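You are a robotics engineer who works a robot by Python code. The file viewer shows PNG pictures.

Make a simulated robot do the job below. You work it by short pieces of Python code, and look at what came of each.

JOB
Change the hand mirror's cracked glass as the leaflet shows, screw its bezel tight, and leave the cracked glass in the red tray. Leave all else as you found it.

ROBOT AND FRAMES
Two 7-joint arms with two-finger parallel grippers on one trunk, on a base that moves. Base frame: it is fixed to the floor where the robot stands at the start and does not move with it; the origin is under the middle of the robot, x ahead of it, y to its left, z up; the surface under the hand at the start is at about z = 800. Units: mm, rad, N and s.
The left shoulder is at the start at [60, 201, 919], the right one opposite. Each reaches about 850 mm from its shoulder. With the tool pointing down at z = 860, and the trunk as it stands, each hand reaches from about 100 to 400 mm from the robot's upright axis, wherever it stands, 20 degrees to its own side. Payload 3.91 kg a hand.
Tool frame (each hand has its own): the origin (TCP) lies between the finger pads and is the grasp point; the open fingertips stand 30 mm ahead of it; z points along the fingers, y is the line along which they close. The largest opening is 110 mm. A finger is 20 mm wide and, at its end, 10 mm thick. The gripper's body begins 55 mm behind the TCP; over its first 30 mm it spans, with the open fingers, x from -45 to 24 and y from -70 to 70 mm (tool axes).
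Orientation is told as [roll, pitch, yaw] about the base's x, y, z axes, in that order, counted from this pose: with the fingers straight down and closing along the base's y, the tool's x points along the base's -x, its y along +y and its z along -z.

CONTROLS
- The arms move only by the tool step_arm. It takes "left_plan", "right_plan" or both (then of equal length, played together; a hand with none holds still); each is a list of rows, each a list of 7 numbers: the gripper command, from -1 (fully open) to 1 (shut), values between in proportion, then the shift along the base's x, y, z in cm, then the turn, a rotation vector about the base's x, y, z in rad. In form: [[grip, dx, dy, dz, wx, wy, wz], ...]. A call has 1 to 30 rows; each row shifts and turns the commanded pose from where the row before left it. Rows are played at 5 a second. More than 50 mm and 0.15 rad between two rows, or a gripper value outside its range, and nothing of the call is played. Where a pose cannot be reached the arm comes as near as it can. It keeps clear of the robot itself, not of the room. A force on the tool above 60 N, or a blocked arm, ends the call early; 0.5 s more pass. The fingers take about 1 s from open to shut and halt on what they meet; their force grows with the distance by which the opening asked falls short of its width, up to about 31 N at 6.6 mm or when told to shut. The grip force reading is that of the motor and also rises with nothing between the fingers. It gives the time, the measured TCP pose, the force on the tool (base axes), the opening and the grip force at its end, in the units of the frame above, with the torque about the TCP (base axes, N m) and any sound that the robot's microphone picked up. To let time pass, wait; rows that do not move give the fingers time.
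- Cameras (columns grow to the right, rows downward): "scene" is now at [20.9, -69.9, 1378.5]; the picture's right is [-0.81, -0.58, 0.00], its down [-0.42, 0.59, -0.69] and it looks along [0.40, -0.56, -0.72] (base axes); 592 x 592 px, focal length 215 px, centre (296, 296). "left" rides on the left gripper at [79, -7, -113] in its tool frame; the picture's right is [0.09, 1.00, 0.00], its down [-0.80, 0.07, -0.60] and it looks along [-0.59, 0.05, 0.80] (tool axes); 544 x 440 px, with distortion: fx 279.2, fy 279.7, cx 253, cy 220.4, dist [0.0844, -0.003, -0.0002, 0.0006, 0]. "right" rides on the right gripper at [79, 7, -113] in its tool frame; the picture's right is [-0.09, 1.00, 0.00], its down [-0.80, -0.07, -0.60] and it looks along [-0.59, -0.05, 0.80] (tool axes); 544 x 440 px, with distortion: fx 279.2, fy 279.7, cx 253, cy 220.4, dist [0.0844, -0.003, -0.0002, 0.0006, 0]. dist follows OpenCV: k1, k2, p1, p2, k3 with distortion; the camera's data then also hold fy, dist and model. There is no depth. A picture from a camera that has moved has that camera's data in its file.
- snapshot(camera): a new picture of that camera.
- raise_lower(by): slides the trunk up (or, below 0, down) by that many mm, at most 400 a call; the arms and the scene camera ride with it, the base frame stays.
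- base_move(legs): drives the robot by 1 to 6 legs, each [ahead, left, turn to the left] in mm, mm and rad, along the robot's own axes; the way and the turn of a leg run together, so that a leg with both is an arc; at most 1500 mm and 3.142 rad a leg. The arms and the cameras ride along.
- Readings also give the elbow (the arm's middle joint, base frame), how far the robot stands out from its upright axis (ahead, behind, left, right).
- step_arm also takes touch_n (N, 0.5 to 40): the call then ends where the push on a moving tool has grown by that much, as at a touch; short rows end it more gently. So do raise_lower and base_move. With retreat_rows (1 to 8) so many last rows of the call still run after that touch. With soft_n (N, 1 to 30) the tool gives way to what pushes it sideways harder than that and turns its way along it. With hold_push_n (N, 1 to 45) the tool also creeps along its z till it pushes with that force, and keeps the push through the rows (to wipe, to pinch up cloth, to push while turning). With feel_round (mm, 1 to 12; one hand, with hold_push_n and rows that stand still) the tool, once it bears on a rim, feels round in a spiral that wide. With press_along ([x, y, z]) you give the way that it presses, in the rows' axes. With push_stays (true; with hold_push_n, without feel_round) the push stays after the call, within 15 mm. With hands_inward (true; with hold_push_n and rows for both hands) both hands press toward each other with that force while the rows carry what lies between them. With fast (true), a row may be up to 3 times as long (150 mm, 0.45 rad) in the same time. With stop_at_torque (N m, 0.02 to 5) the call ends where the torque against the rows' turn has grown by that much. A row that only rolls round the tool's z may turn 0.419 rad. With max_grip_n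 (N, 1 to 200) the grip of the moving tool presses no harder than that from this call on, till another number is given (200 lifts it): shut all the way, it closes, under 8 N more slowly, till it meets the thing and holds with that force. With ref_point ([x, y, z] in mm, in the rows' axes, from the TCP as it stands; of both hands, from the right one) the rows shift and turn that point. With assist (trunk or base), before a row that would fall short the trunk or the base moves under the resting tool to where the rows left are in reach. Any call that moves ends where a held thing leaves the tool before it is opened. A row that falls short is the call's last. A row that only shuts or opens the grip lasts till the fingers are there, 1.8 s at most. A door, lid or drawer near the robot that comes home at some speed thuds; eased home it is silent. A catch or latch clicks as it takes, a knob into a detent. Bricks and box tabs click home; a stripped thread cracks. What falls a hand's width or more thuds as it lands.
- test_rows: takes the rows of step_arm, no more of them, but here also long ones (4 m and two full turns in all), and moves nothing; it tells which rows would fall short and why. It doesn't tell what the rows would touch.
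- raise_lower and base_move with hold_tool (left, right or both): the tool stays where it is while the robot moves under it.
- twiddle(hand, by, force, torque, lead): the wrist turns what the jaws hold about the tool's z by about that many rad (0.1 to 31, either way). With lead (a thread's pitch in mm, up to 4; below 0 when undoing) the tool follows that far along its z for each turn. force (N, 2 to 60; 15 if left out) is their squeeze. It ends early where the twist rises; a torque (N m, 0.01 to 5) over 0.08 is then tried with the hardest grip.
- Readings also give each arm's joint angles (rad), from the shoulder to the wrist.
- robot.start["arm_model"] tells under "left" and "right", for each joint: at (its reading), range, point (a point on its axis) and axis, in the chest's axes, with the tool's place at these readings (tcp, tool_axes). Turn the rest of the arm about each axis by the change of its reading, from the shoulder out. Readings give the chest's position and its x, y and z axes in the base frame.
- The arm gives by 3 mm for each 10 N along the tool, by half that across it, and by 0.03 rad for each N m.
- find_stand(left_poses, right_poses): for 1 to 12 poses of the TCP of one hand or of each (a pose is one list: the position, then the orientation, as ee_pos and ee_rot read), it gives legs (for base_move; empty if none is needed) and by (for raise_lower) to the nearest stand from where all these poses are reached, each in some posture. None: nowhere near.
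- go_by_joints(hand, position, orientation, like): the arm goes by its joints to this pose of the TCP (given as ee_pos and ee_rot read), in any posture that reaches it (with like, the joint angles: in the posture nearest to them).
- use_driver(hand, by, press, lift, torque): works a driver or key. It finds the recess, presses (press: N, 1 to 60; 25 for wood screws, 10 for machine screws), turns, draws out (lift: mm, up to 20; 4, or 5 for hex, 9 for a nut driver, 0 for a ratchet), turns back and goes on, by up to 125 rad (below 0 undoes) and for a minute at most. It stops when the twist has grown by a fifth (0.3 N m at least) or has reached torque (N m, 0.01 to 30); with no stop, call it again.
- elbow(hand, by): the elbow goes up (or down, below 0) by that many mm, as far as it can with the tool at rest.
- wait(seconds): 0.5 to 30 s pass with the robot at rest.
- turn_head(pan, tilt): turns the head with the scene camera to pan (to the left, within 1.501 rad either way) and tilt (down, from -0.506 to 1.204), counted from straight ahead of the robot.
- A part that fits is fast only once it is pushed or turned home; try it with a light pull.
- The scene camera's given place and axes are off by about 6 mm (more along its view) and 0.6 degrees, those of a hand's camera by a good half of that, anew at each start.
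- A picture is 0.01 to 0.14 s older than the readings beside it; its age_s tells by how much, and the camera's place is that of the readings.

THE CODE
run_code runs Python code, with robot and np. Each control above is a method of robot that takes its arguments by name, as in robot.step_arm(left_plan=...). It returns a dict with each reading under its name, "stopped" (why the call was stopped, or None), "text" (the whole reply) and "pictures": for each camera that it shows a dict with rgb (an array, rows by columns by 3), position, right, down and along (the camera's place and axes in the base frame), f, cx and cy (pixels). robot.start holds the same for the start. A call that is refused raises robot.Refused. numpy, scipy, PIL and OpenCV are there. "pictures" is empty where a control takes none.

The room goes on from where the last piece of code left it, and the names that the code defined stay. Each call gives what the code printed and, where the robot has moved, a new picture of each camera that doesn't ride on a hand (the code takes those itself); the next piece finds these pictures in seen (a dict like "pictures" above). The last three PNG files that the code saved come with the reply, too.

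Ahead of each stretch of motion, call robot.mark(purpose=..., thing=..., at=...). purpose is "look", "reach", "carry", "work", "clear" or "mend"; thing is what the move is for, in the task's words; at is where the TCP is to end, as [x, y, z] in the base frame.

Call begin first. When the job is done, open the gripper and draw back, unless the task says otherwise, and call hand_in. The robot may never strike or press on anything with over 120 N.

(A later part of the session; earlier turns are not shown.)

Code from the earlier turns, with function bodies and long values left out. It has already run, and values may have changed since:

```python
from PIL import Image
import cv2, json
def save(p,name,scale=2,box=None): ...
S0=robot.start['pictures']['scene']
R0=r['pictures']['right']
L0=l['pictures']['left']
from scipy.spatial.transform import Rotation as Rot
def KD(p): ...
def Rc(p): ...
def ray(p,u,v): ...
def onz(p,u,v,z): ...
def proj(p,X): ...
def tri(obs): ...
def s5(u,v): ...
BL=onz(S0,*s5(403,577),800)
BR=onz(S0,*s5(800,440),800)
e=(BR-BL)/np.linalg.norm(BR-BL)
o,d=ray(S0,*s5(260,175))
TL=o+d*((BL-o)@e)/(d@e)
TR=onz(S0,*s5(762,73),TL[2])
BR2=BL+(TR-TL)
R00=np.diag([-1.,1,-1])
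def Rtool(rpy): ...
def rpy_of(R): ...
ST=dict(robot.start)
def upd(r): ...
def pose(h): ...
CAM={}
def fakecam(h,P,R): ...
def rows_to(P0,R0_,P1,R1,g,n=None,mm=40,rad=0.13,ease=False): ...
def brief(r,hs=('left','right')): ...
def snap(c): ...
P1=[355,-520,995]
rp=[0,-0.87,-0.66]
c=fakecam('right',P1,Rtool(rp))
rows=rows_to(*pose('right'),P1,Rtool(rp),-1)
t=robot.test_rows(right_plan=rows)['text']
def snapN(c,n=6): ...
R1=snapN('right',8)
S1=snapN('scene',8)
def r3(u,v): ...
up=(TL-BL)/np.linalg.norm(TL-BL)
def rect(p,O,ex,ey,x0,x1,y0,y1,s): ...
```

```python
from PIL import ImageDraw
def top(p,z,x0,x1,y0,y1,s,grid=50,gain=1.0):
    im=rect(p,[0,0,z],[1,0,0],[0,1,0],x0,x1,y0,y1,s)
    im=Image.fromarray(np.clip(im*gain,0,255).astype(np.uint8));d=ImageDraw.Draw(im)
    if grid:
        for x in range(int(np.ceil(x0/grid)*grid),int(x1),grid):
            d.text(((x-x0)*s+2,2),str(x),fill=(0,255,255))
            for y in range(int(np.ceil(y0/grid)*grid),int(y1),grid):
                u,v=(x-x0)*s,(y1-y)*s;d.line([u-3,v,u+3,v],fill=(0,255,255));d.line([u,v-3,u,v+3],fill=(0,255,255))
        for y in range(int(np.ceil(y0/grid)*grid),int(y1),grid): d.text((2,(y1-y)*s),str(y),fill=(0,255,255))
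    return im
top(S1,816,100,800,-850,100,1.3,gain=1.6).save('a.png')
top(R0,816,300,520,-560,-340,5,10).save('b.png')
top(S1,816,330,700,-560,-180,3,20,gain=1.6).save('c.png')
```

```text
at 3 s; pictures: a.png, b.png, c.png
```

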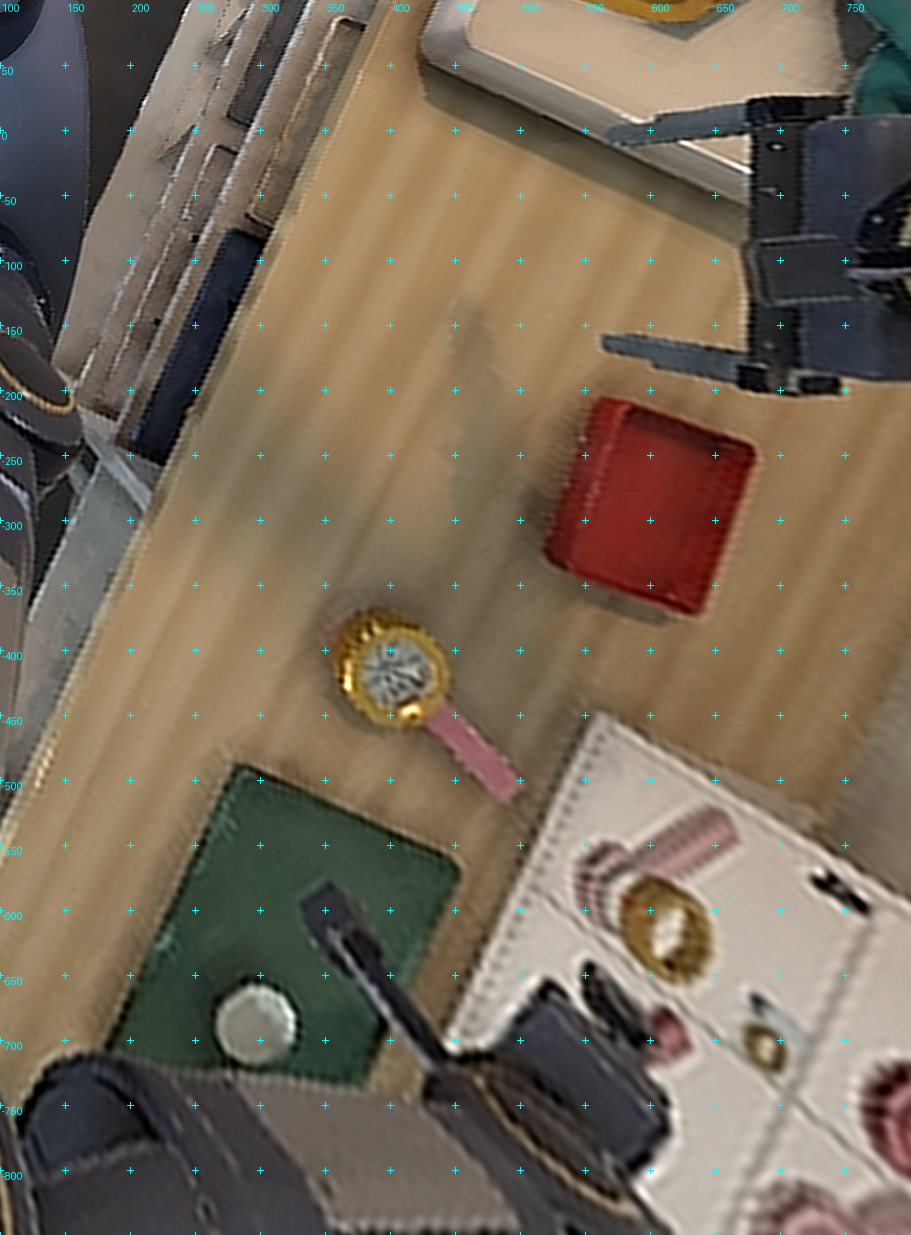

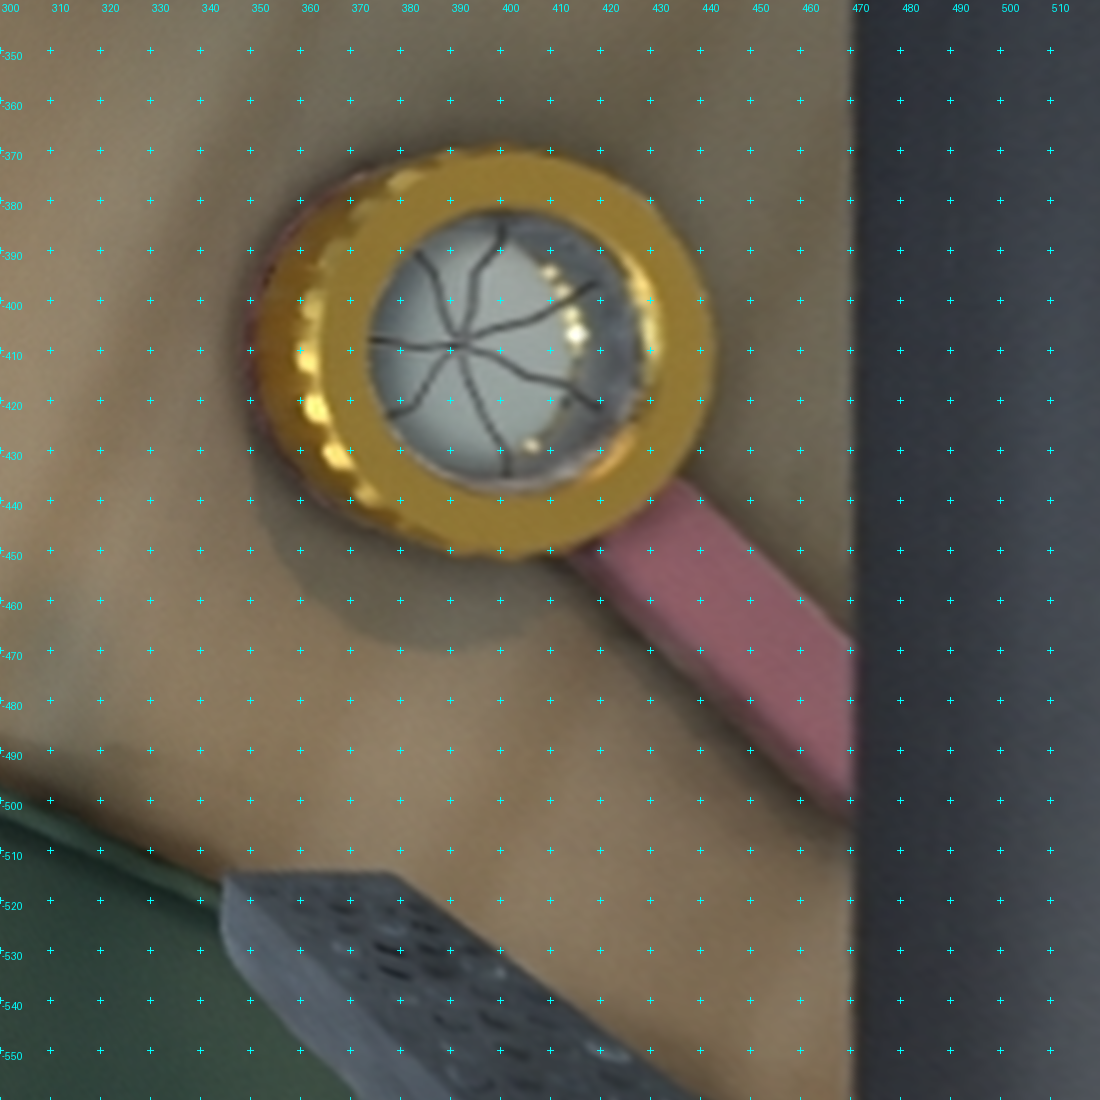

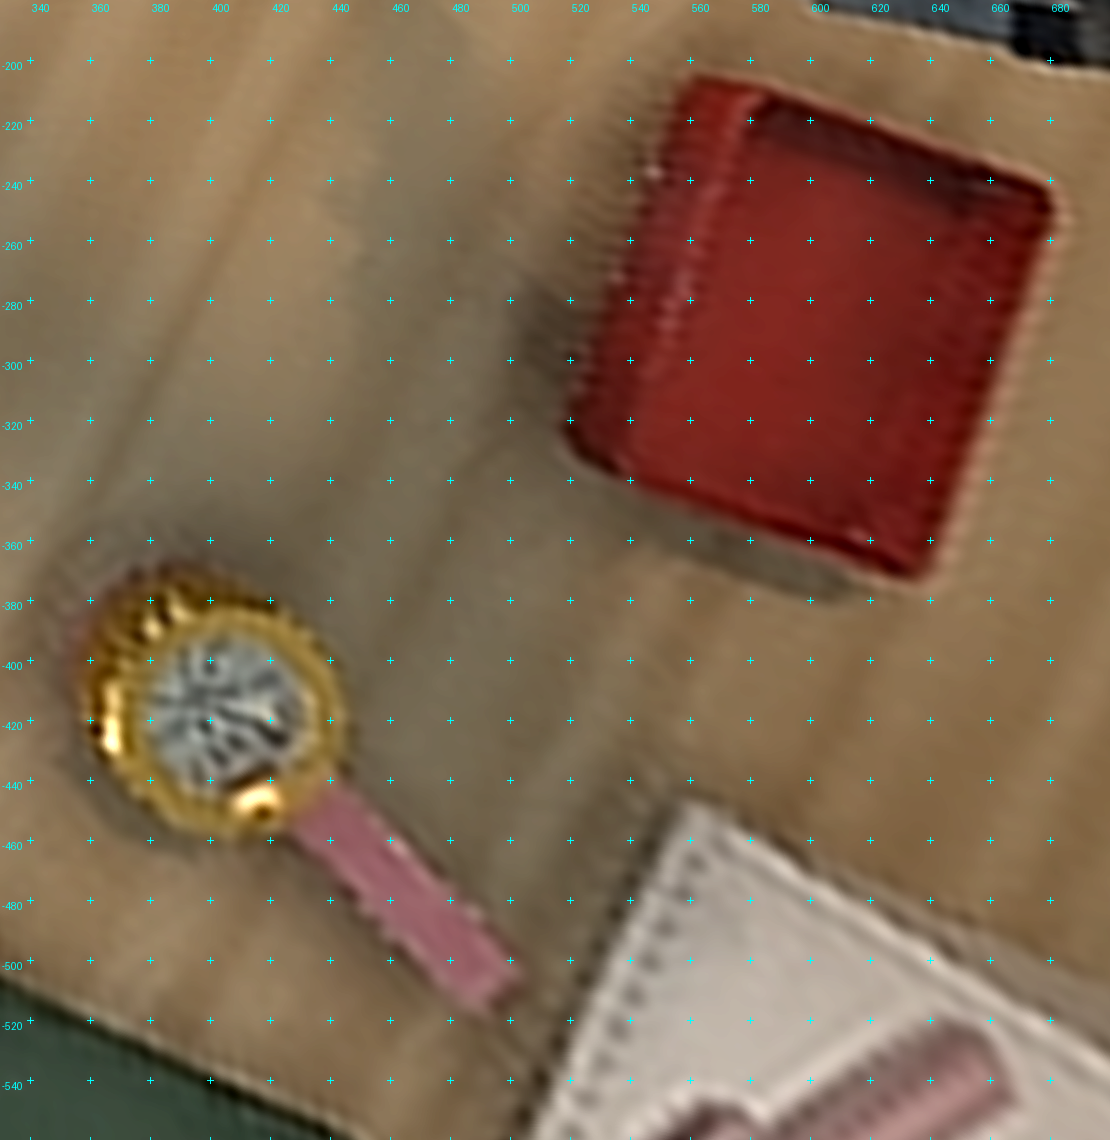

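```python
from scipy.spatial.transform import Slerp
def Ry(y): return Rtool([0,0,y])
def path(h,wps,g,n=None,mm=40,rad=0.14,start=None,smooth=True):
    """wps: list of (P,R); consecutive turns < pi. g: number or (g0,g1)"""
    P0,Ra=start if start is not None else pose(h)
    Ps=[np.array(P0,float)]+[np.array(w[0],float) for w in wps];Rs=Rot.from_matrix([Ra]+[w[1] for w in wps])
    L=[max(np.linalg.norm(Ps[i+1]-Ps[i])/mm,(Rs[i+1]*Rs[i].inv()).magnitude()/rad,1e-3) for i in range(len(wps))]
    s=np.r_[0,np.cumsum(L)]
    if n is None: n=int(max(1,np.ceil(s[-1])))
    t=np.linspace(0,s[-1],n+1);t[-1]=s[-1]
    PP=np.stack([np.interp(t,s,np.array(Ps)[:,k]) for k in range(3)],1);RR=Slerp(s,Rs)(t)
    if smooth and n>3 and len(wps)>1: PP[1:-1]=0.2*PP[:-2]+0.6*PP[1:-1]+0.2*PP[2:]
    gs=np.linspace(g[0],g[1],n+1)[1:] if isinstance(g,tuple) else [g]*n
    return [[float(gs[i])]+[float(x) for x in (PP[i+1]-PP[i])/10]+[float(x) for x in (RR[i+1]*RR[i].inv()).as_rotvec()] for i in range(n)]
def G(gap): return 1-2*gap/110
def shot(h,n=4):
    rs=[robot.snapshot(camera=h) for _ in range(n)]
    p=dict(rs[-1]['pictures'][h]);p['rgb']=np.mean([q['pictures'][h]['rgb'].astype(np.float32) for q in rs],0).round().astype(np.uint8)
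    if h!='scene':
        if h+'_ee_pos' in rs[-1]: upd(rs[-1])
        p['tcp']=pose(h);p['hand']=h
    return p
R0['tcp']=(np.array(robot.start['right_ee_pos']),Rtool(robot.start['right_ee_rot']));R0['hand']='right'
R1['tcp']=pose('right');R1['hand']='right'
W1=([385,-432,935],Ry(-1.9));W2=([393,-410,885],Ry(-3.1))
rows=path('right',[W1],-1)
print(len(rows),robot.test_rows(right_plan=rows+path('right',[W2,([393,-410,838],Ry(-3.1))],-1,start=W1))['text'])
robot.mark(purpose='reach',thing="hand mirror's bezel",at=[393,-410,840])
r=upd(robot.step_arm(right_plan=rows));brief(r,['right'])
R2=shot('right');save(R2,'r.png')
print(robot.snapshot(camera='right').keys())
```

```text
11 every row is in reach
stopped: None clock 5.7
right [385.0, -431.3, 934.8] [-0.001, -0.005, -1.9] F [0.0, -1.2, 0.5] T [-0.03, -0.02, -0.02] gap 110.0 gf 0.0 q [0.737, 0.136, 0.379, 1.6, -0.398, 1.302, 1.618] elb [93.7, -346.0, 1220.7]
  | right joints allow a turn about the tool's z of: [1.396, -4.712]
dict_keys(['stopped', 'text', 'taken', 'pictures'])
at 6 s; pictures: scene, r.png
```

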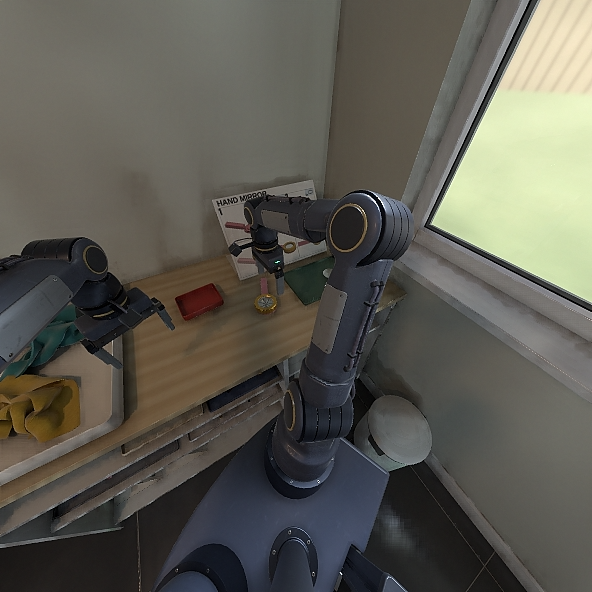

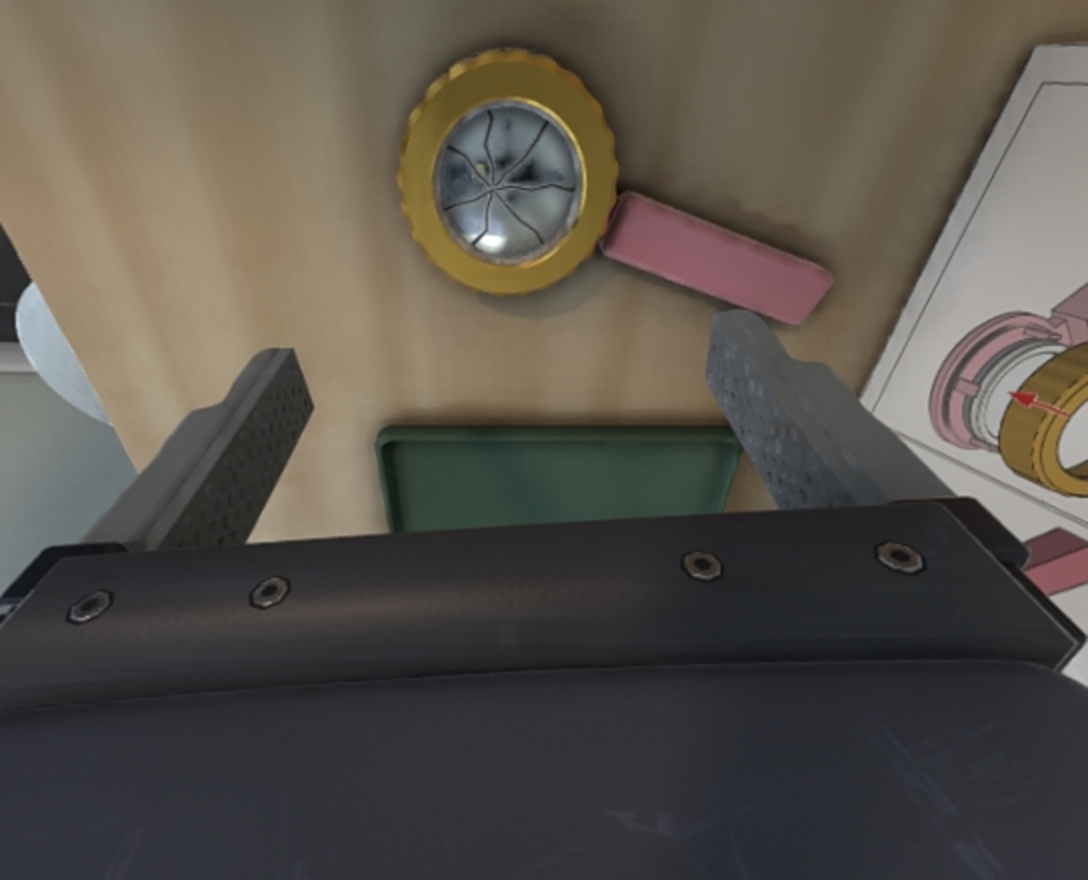

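```python
W2=([393,-410,885],Ry(-3.05))
rows=path('right',[W2],-1)
r=upd(robot.step_arm(right_plan=rows));brief(r,['right'])
R3=shot('right');save(R3,'r.png')
ims=[top(p,826,340,450,-465,-355,5,10) for p in(R0,R2,R3)]
def hcat(ims):
    W=sum(i.width for i in ims);o=Image.new('RGB',(W,max(i.height for i in ims)));x=0
    for i in ims:o.paste(i,(x,0));x+=i.width
    return o
hcat(ims).save('a.png')
```

```text
stopped: None clock 8.0
right [393.2, -409.9, 884.8] [-0.002, 0.0, -3.049] F [0.5, -0.2, 0.2] T [0.0, -0.01, 0.03] gap 110.0 gf 0.1 q [0.599, 0.19, 0.244, 1.71, -0.41, 1.147, 2.838] elb [114.8, -347.2, 1217.6]
  | right joints allow a turn about the tool's z of: [0.175, -6.283]
at 8 s; pictures: scene, r.png, a.png
```

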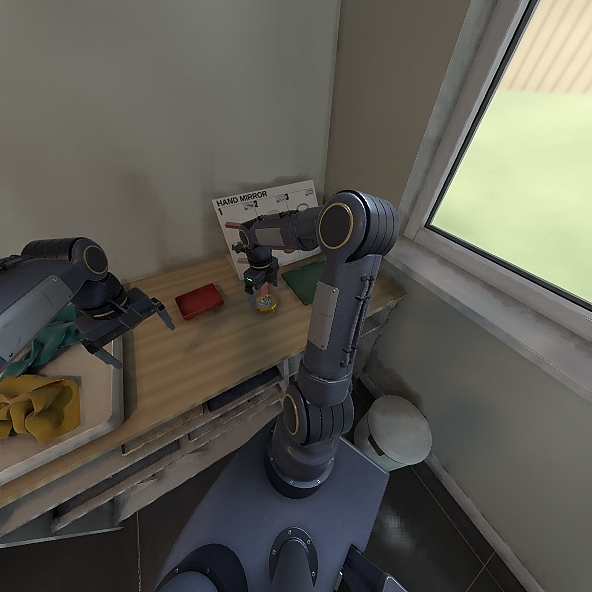

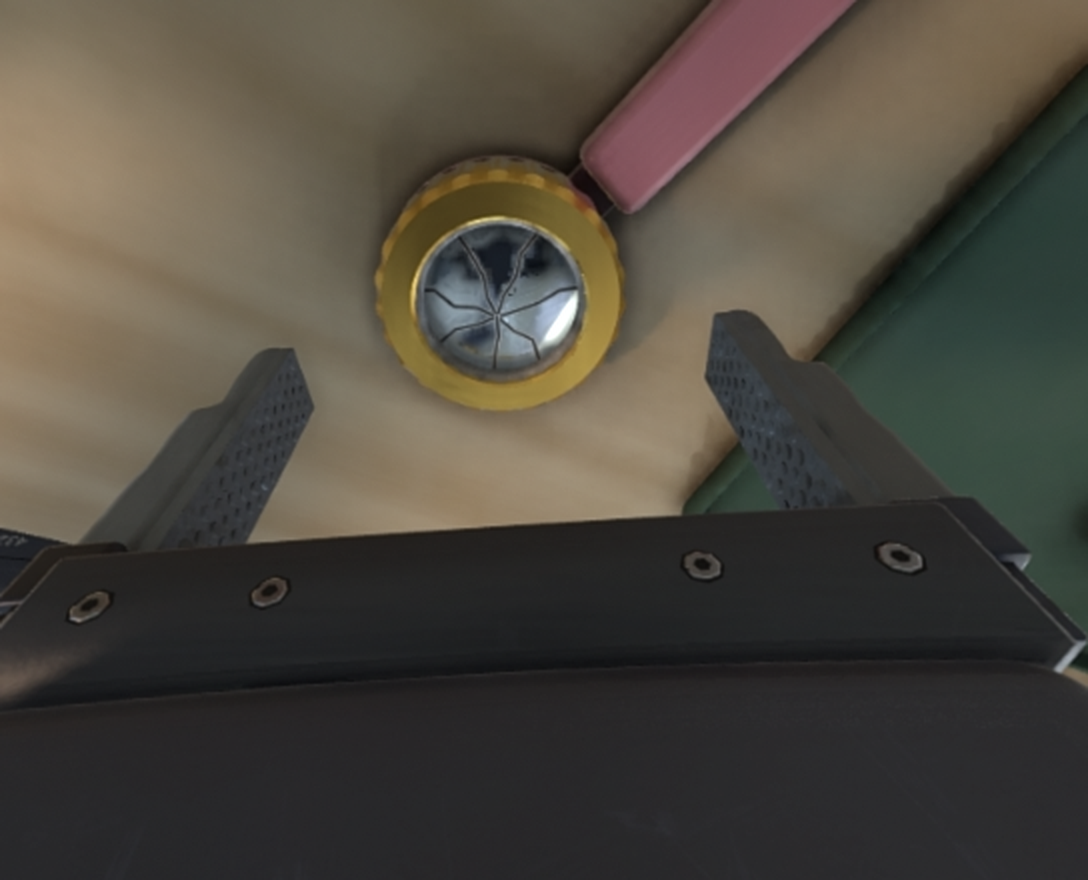

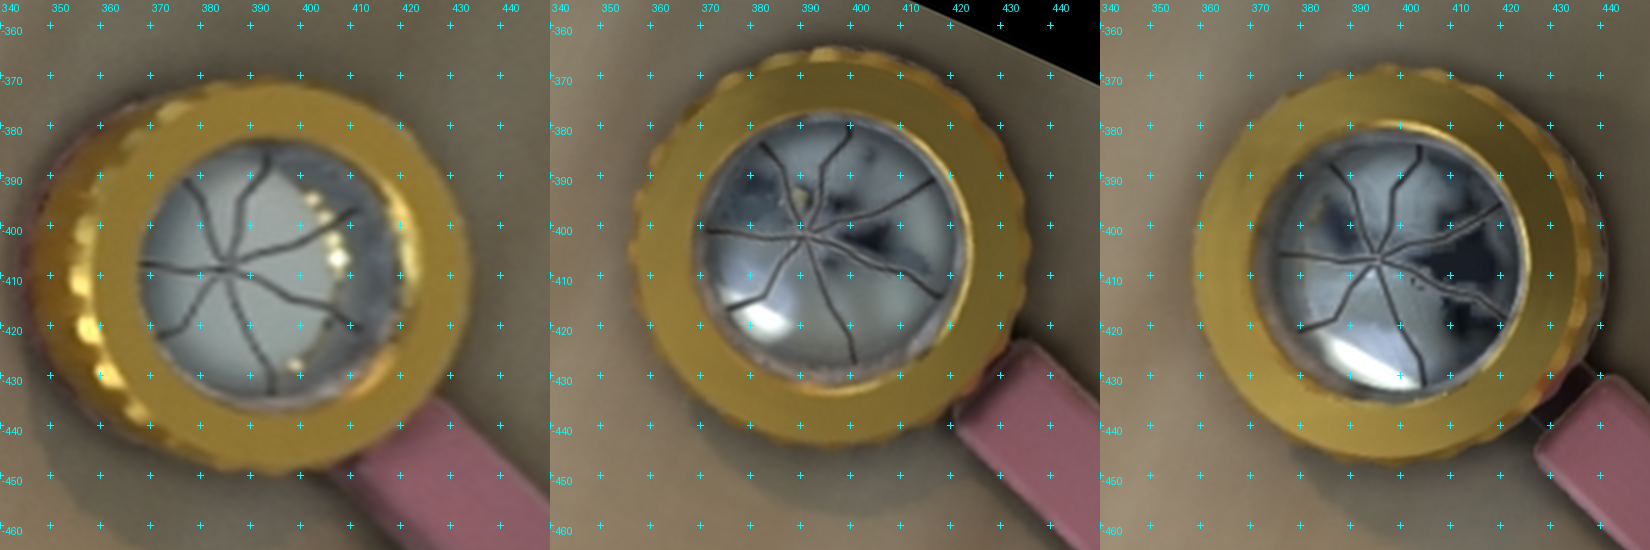

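```python
from scipy.optimize import least_squares
def px(p,u,v): return proj(p,[340+u/5,-355-v/5,826])[0]
tr=[[(R0,228,266),(R2,256,237),(R3,279,259)],[(R0,272,395),(R2,305,365),(R3,324,387)],[(R0,268,153),(R2,300,127),(R3,320,145)],[(R0,357,210),(R2,385,180),(R3,402,205)],[(R0,180,329),(R2,211,298),(R3,234,319)],[(R0,181,177),(R2,210,143),(R3,230,163)],[(R0,278,275),(R2,280,253),(R3,292,266)]]
tracks=[[(p,px(p,u,v)) for p,u,v in t] for t in tr]
CAL={'right':np.zeros(6),'left':np.zeros(6)}
def cor(p,c=None):
    if 'hand' not in p: return p
    if c is None:c=CAL[p['hand']]
    q=dict(p);R=p['tcp'][1];q['position']=np.array(p['position'])+R@c[:3]
    M=Rc(p)@Rot.from_rotvec(c[3:6]).as_matrix();q['right'],q['down'],q['along']=M.T;q.pop('hand');return q
def zoom(p,u,v,w=20,s=12):
    u=int(u);v=int(v)
    im=Image.fromarray(p['rgb']).crop((u-w,v-w,u+w,v+w)).resize((2*w*s,2*w*s),Image.BICUBIC);d=ImageDraw.Draw(im)
    for k in range(-w,w):
        if (u+k)%5==0:d.text(((k+w+.5)*s-8,0),str(u+k),fill=(0,255,255))
        if (v+k)%5==0:d.text((0,(k+w+.5)*s-5),str(v+k),fill=(0,255,255))
        for j in range(-w,w):
            if (u+k)%5==0 and (v+j)%5==0:
                x,y=(k+w+.5)*s,(j+w+.5)*s;d.ellipse([x-1,y-1,x+1,y+1],fill=(0,255,255))
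    return im
hcat([zoom(R3,148,188,22),zoom(R3,358,172,22)]).save('a.png')
P,R=R3['tcp']
print(proj(R3,[P+R@np.array([x,y,30]) for y in(-55,55) for x in(10,-10)]))
for p in(R0,R1,R2,R3):
    P,R=p['tcp'];print(R.T@(p['position']-P),Rot.from_matrix(R.T@Rc(p)).as_rotvec())
for t in tracks: print(tri([(p,*uv) for p,uv in t]))
hcat([top(p,812,270,520,-560,-400,2.4,10,1.3) for p in(R0,R2,R3)]).save('b.png')
```

```text
[[153.529 173.327]
 [163.665 203.242]
 [352.119 156.884]
 [347.651 189.114]]
[  78.62     7.248 -113.307] [-0.481 -0.526  1.595]
[  79.434    6.95  -112.473] [-0.48  -0.529  1.596]
[  79.229    5.806 -114.203] [-0.483 -0.526  1.595]
[  77.874    6.903 -113.714] [-0.482 -0.524  1.598]
(array([ 391.106, -406.462,  816.335]), [2.06491696511868, 2.3252823946814813, 0.44761239632348504])
(array([ 400.787, -433.485,  815.674]), [1.9373665943924485, 2.192931417055524, 0.2638033130426908])
(array([ 399.937, -382.924,  816.263]), [1.9631510458962316, 1.6593114257527943, 0.4628928540598897])
(array([ 417.649, -394.805,  816.845]), [2.0555503156435364, 2.4861616529866772, 0.4566888464449268])
(array([ 381.457, -419.379,  815.807]), [2.270849417916686, 2.2891333234186337, 0.3112267025611958])
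(array([ 381.289, -386.989,  816.868]), [2.9400315590804524, 2.424344034692845, 0.6025375331517444])
(array([ 396.713, -408.166,  823.118]), [2.0349729635894724, 2.1533275317789995, 0.4292064323394289])
at 8 s; pictures: a.png, b.png
```

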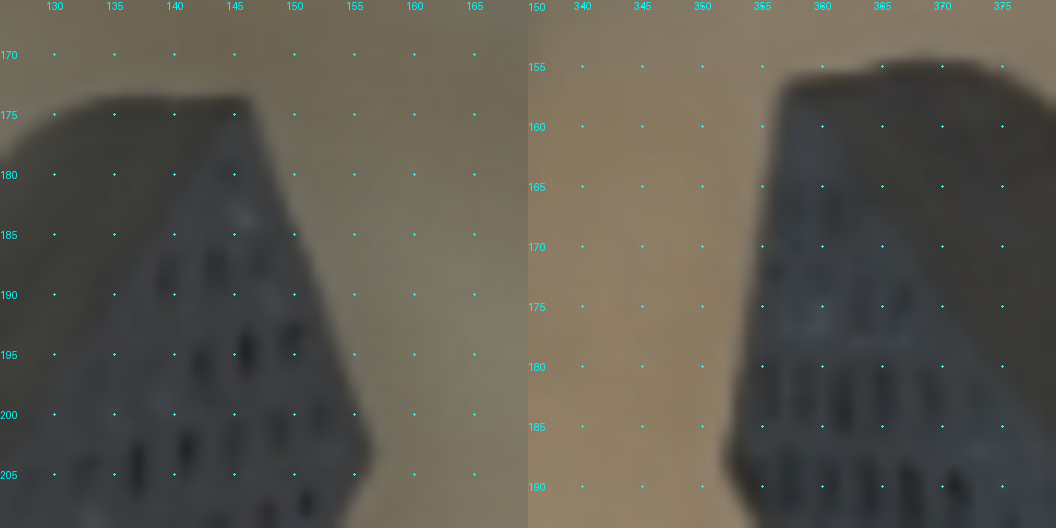

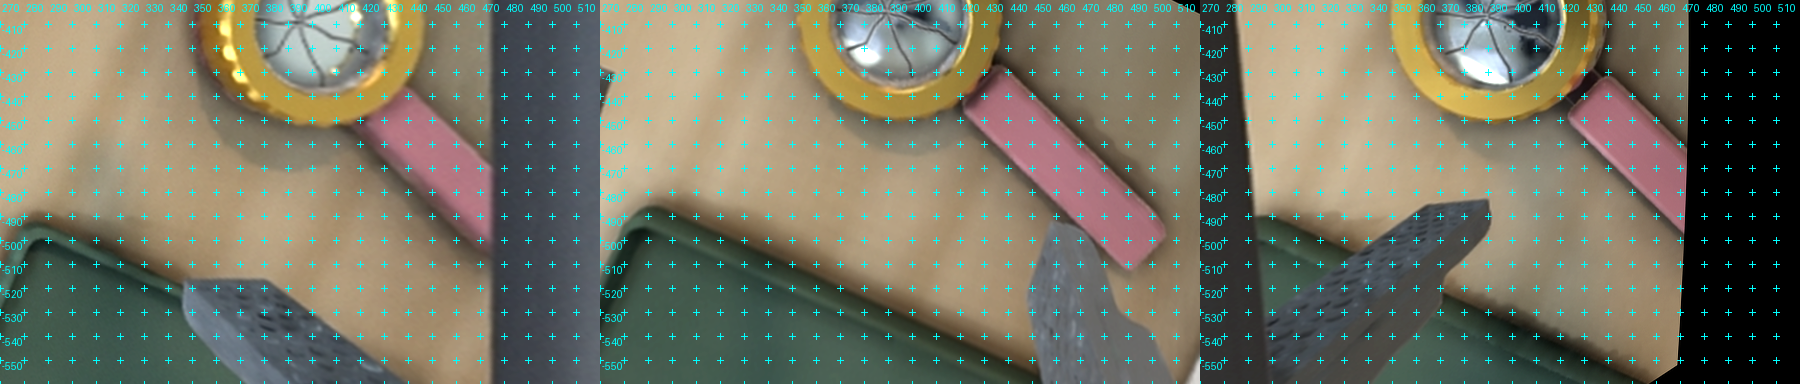

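```python
SH={'right':[R0,R1,R2,R3],'left':[]}
def nominal(h):
    ts=[];Ms=[]
    for p in SH[h]:
        P,R=p['tcp'];ts.append(R.T@(p['position']-P));Ms.append(R.T@Rc(p))
    return (np.sum(ts,0)+3*np.array([79,7 if h=='right' else -7,-113]))/(len(ts)+3),Rot.from_matrix(Ms).mean().as_matrix()
CAM['right']=nominal('right')
def tcpavg(p):
    t,M=CAM[p['hand']];P,R=p['tcp']
    Ra=Rot.from_matrix([R,Rc(p)@M.T]).mean().as_matrix()
    return (P+np.array(p['position'])-Ra@t)/2,Ra
def camof(h,P,R,c=None):
    if c is None:c=CAL[h]
    t,M=CAM[h];M=R@M@Rot.from_rotvec(c[3:6]).as_matrix()
    q={k:R0[k] for k in('f','fy','cx','cy','dist')};q.update(position=np.array(P)+R@(t+c[:3]),right=M[:,0],down=M[:,1],along=M[:,2]);return q
def cor(p,c=None,dp=None):
    if 'hand' not in p: return p
    P,R=tcpavg(p)
    if dp is not None: P=P+dp[:3];R=Rot.from_rotvec(dp[3:]).as_matrix()@R
    q=camof(p['hand'],P,R,c);q['rgb']=p['rgb'];return q
def toolcam(p,c=None):
    q=camof(p['hand'],np.zeros(3),np.eye(3),c);q['rgb']=p['rgb'];return q
tips=np.array([(146.5,173.3),(157,203.5),(356.5,156),(351.5,188)])
def pxb(p,u,v): return proj(p,[270+u/2.4,-400-v/2.4,812])[0]
tracks2=tracks+[[(R0,pxb(R0,33,233)),(R2,pxb(R2,40,222))],[(R2,pxb(R2,378,88)),(R3,pxb(R3,390,99))]]
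def BA(tracks,views,extra=None):
    X0=[tri([(p,*uv) for p,uv in t])[0] for t in tracks];nv=len(views);ids=[id(v) for v in views]
    def f(x):
        c=x[:6];hg,hw=x[6:8];dps=x[8:8+6*nv].reshape(nv,6);X=x[8+6*nv:].reshape(-1,3)
        res=[c[:3]/2.5,c[3:]/0.005,[(hg-56)/1.5,(hw-10)/1]]
        res+= [(dps[:,:3]/0.35).ravel(),(dps[:,3:]/0.0015).ravel()]
        cs=[cor(v,c,dps[i]) for i,v in enumerate(views)]
        for t,Xi in zip(tracks,X):
            for p,uv in t: res.append((proj(cs[ids.index(id(p))],Xi)[0]-uv)/0.6)
        res.append(((proj(toolcam(R3,c),[[a,b,30] for b in(-hg,hg) for a in(hw,-hw)])-tips)/0.7).ravel())
        if extra: res.append(extra(c,X))
        return np.concatenate(res)
    s=least_squares(f,np.r_[np.zeros(6),56,10,np.zeros(6*nv),np.ravel(X0)],x_scale='jac',loss='soft_l1')
    sd=np.sqrt(np.diag(np.linalg.inv(s.jac.T@s.jac)))
    print('cal',s.x[:8].round(4),sd[:8],'cost',s.cost);print(np.c_[s.x[8+6*nv:].reshape(-1,3),sd[8+6*nv:].reshape(-1,3)])
    return s.x
x=BA(tracks2,[R0,R2,R3]);CAL['right']=x[:6]
hcat([top(cor(p),823,340,450,-465,-355,5,10) for p in(R0,R2,R3)]).save('a.png')
hcat([top(cor(p),800,340,450,-465,-355,5,10) for p in(R0,R2,R3)]).save('b.png')
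```

```text
cal [-3.251  0.672  4.158 -0.002  0.001  0.002 56.274  9.686] [1.325 0.733 1.893 0.004 0.004 0.003 0.784 0.256] cost 7.726334412522907
[[ 391.275 -407.433  818.718    0.51     0.454    1.31 ]
 [ 400.637 -433.533  818.519    0.537    0.458    1.345]
 [ 399.858 -384.684  818.98     0.554    0.604    1.354]
 [ 416.912 -396.126  819.722    0.625    0.635    1.395]
 [ 381.923 -419.867  818.234    0.467    0.42     1.276]
 [ 381.764 -388.269  819.268    0.473    0.568    1.251]
 [ 396.727 -409.073  825.397    0.518    0.441    1.252]
 [ 287.213 -495.926  808.451    0.831    0.91     1.683]
 [ 427.945 -443.291  800.912    0.753    0.718    2.573]]
at 8 s; pictures: a.png, b.png
```

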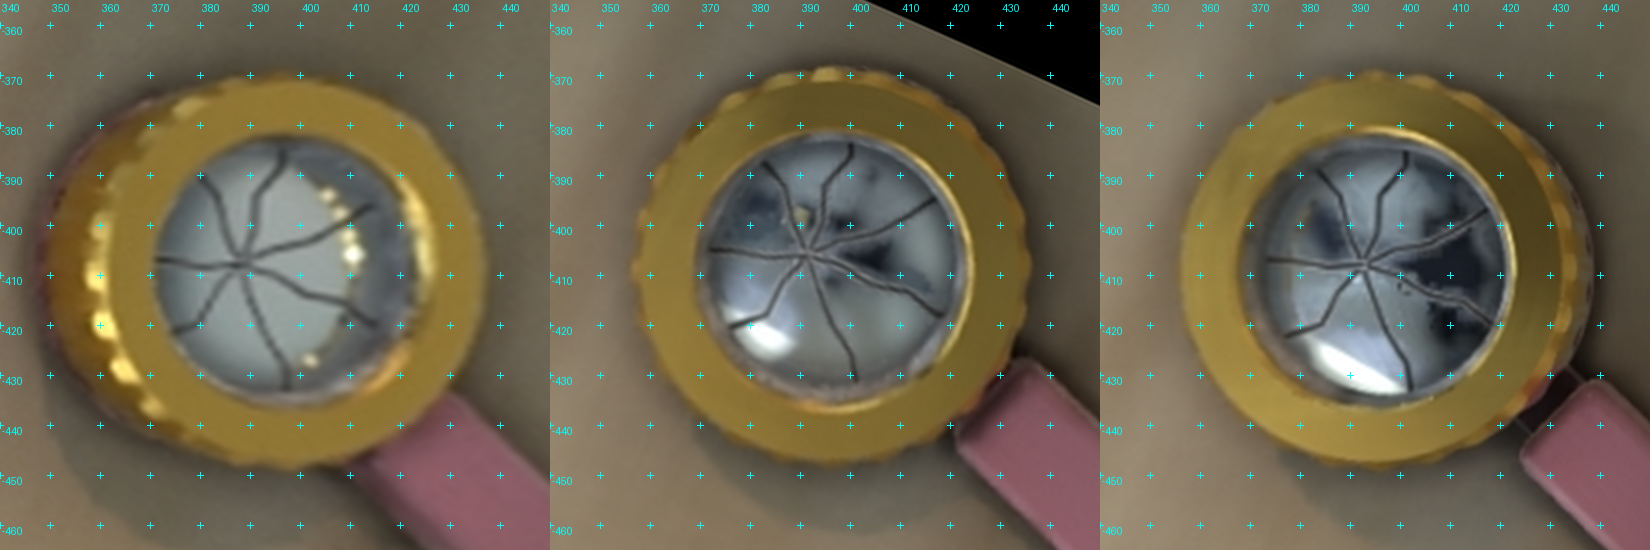

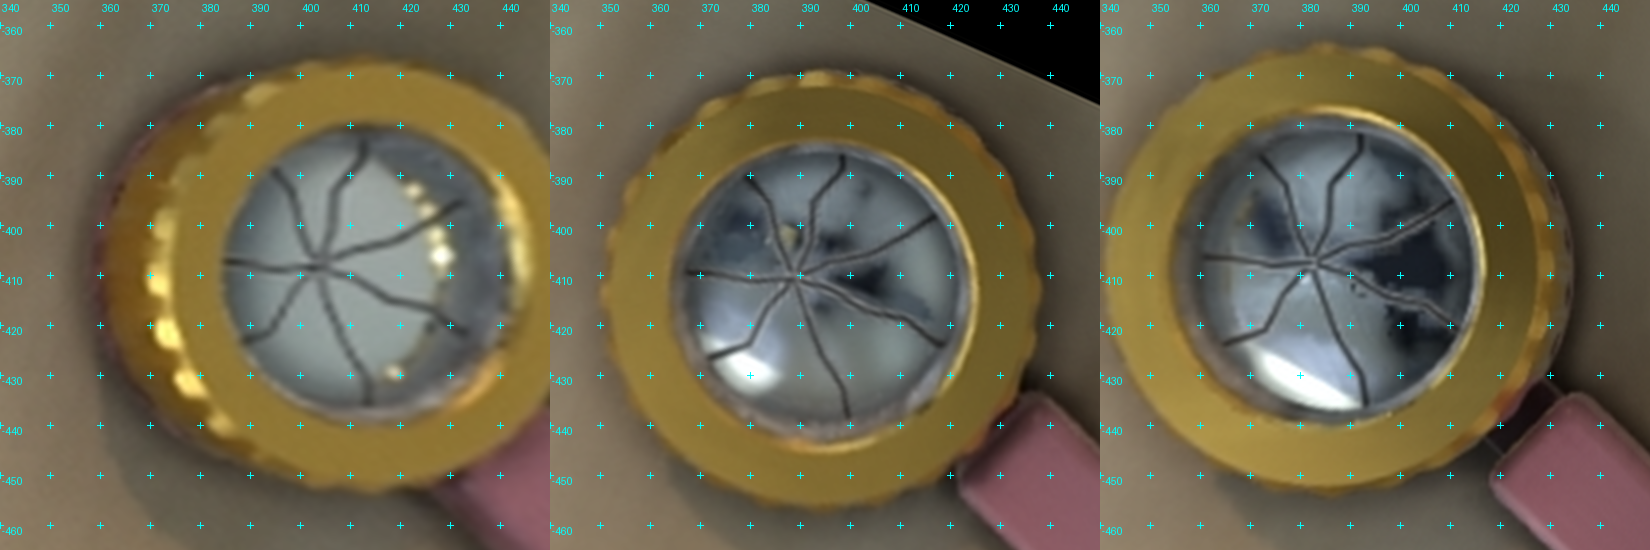

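```python
HOME=np.array([396.6,-408.9]);HEAD0=np.radians(-44)
Z=lambda g,n=1:[[float(g),0,0,0,0,0,0] for _ in range(n)]
rows=path('right',[([396.6,-408.9,862],Ry(-3.05)),([396.6,-408.9,840.5],Ry(-3.05))],G(94),n=4)
r=upd(robot.step_arm(right_plan=rows+Z(G(94))+Z(1,2)));brief(r,['right'])
R4=shot('right');save(R4,'r.png');SH['right'].append(R4)
def ttop(p,z,w=55,s=8,gain=1.0,grid=10):
    """view on tool plane z; picture right = tool +y, up = tool +x"""
    im=rect(toolcam(p),[0,0,z],[0,1,0],[1,0,0],-w,w,-w,w,s)
    im=Image.fromarray(np.clip(im*gain,0,255).astype(np.uint8));d=ImageDraw.Draw(im)
    for a in range(-(w//grid)*grid,w,grid):
        d.text(((a+w)*s,0),str(a),fill=(0,255,255));d.text((0,(w-a)*s),str(a),fill=(0,255,255))
        for b in range(-(w//grid)*grid,w,grid):
            u,v=(a+w)*s,(w-b)*s;d.line([u-3,v,u+3,v],fill=(0,255,255));d.line([u,v-3,u,v+3],fill=(0,255,255))
    return im
ttop(R4,14.5).save('a.png')
```

```text
stopped: None clock 10.2
right [397.4, -408.7, 840.2] [0.003, -0.001, -3.051] F [-0.5, 0.1, 0.5] T [-0.03, 0.0, 0.02] gap 77.2 gf 31.3 q [0.648, 0.264, 0.274, 1.766, -0.468, 1.028, 2.889] elb [129.1, -362.3, 1208.6]
  | right joints allow a turn about the tool's z of: [0.175, -6.283]
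at 10 s; pictures: scene, r.png, a.png
```

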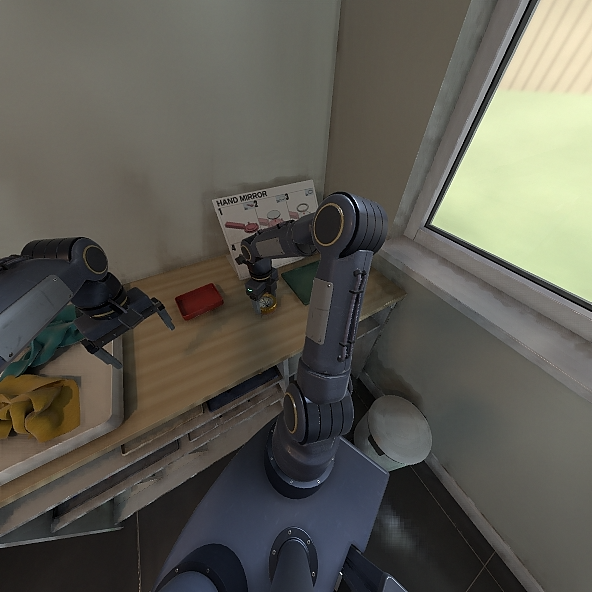

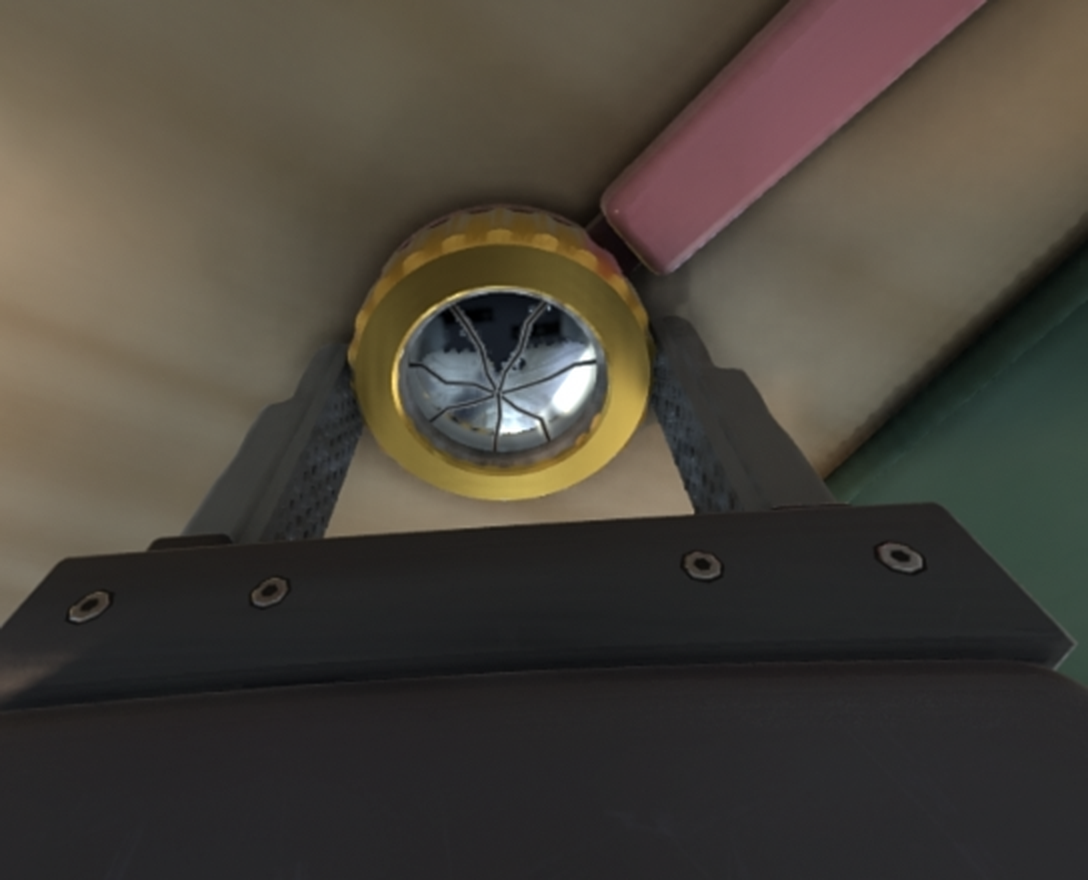

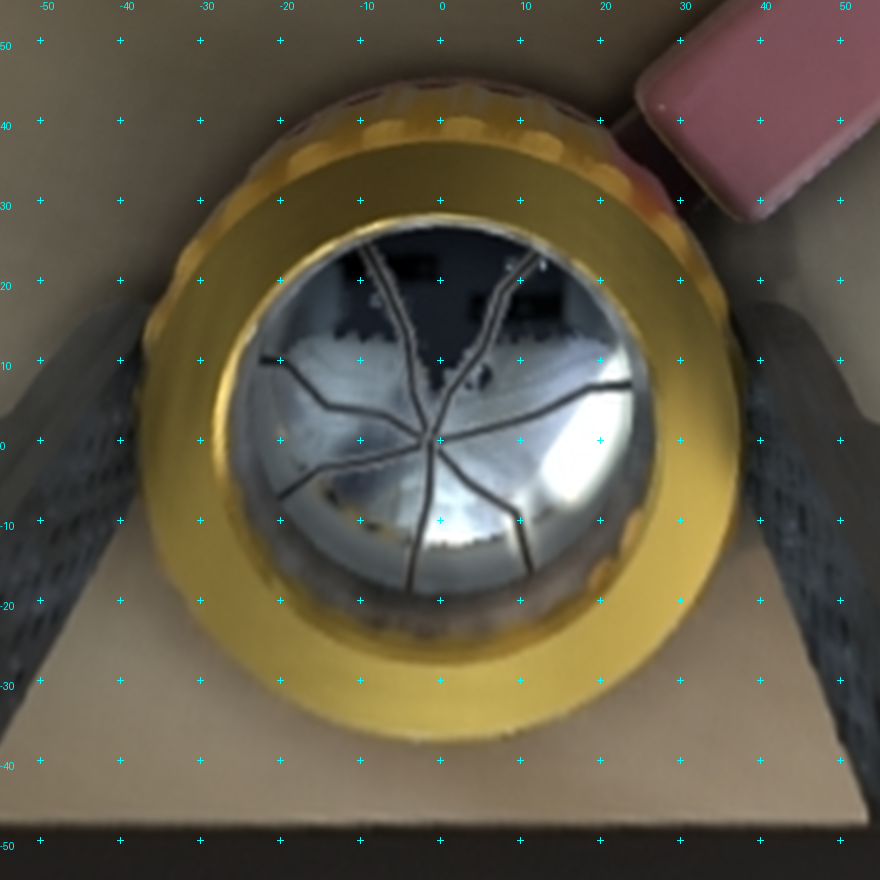

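```python
print(tcpavg(R4)[0],rpy_of(tcpavg(R4)[1]))
CMD={'right':tcpavg(R4),'left':pose('left')}
def integ(st,rows):
    P,R=st;P=np.array(P,float)
    for w in rows: P=P+np.array(w[1:4])*10;R=Rot.from_rotvec(w[4:7]).as_matrix()@R
    return P,R
def run(right=None,left=None,quiet=False,**kw):
    a={}
    if right is not None:a['right_plan']=right
    if left is not None:a['left_plan']=left
    r=upd(robot.step_arm(**a,**kw))
    for h,rows in(('right',right),('left',left)):
        if rows is not None: CMD[h]=integ(CMD[h],rows) if (not r['stopped'] and not any(k in kw for k in('soft_n','hold_push_n'))) else pose(h)
    if not quiet: brief(r)
    return r
def pth(h,wps,g,**kw): 
    kw.setdefault('start',CMD[h]);return path(h,wps,g,**kw)
C=np.array([372.,-400]);TH=np.radians(95);U=np.array([np.cos(TH),np.sin(TH)])
dy=TH-HEAD0;y0=-3.05;z0=CMD['right'][0][2]
a=pth('right',[([394,-408,z0+8],Ry(y0))],1,n=1)
b=path('right',[([376,-401.5,z0+9],Ry(y0+0.7)),([*C,z0+8],Ry(y0+dy-0.15)),([*C,z0+5],Ry(y0+dy))],1,start=integ(CMD['right'],a))
c=path('right',[([*C,z0],Ry(y0+dy))],1,n=2,start=integ(CMD['right'],a+b))
rr=a+b+c+Z(1,2)
RL=Rtool([0,-0.70,TH-np.pi]);tipL=np.r_[C+108*U,809];PL=tipL-30*RL[:,2]
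PLpre=PL-45*RL[:,2]+[0,0,15]
ll=pth('left',[(PLpre,RL)],(-1,G(60)),n=len(rr)-2)+Z(G(60),2)
print(len(rr),PL,PLpre);t=robot.test_rows(right_plan=rr,left_plan=ll)['text'];print(t)
if 'every row' in t:
    robot.mark(purpose='carry',thing='hand mirror',at=[*C,z0])
    r=run(rr,ll)
    R5=shot('right');L1=shot('left');SH['right'].append(R5);SH['left'].append(L1)
    save(R5,'r.png');save(L1,'l.png')
```

```text
[ 396.328 -408.282  841.069] [ 0.003 -0.    -3.052]
23 [ 360.903 -273.158  831.945] [ 358.376 -244.279  881.363]
every row is in reach
stopped: None clock 16.1
left [359.0, -242.6, 881.3] [-0.001, -0.7, -1.485] F [0.2, 0.4, 0.3] T [0.0, 0.01, -0.02] gap 58.9 gf 0.0 q [-0.51, 0.838, 0.508, 1.66, -0.417, 0.438, -0.332] elb [279.4, 165.4, 1172.6]
right [371.5, -400.3, 840.0] [0.001, 0.006, -0.629] F [-0.1, 0.3, -1.8] T [-0.04, -0.04, 0.01] gap 77.2 gf 31.1 q [0.885, 0.218, 0.529, 1.855, -0.513, 1.026, 0.51] elb [103.9, -368.6, 1212.2]
  | left joints allow a turn about the tool's z of: [3.142, -4.538]
  | right joints allow a turn about the tool's z of: [2.618, -4.014]
at 16 s; pictures: scene, r.png, l.png
```

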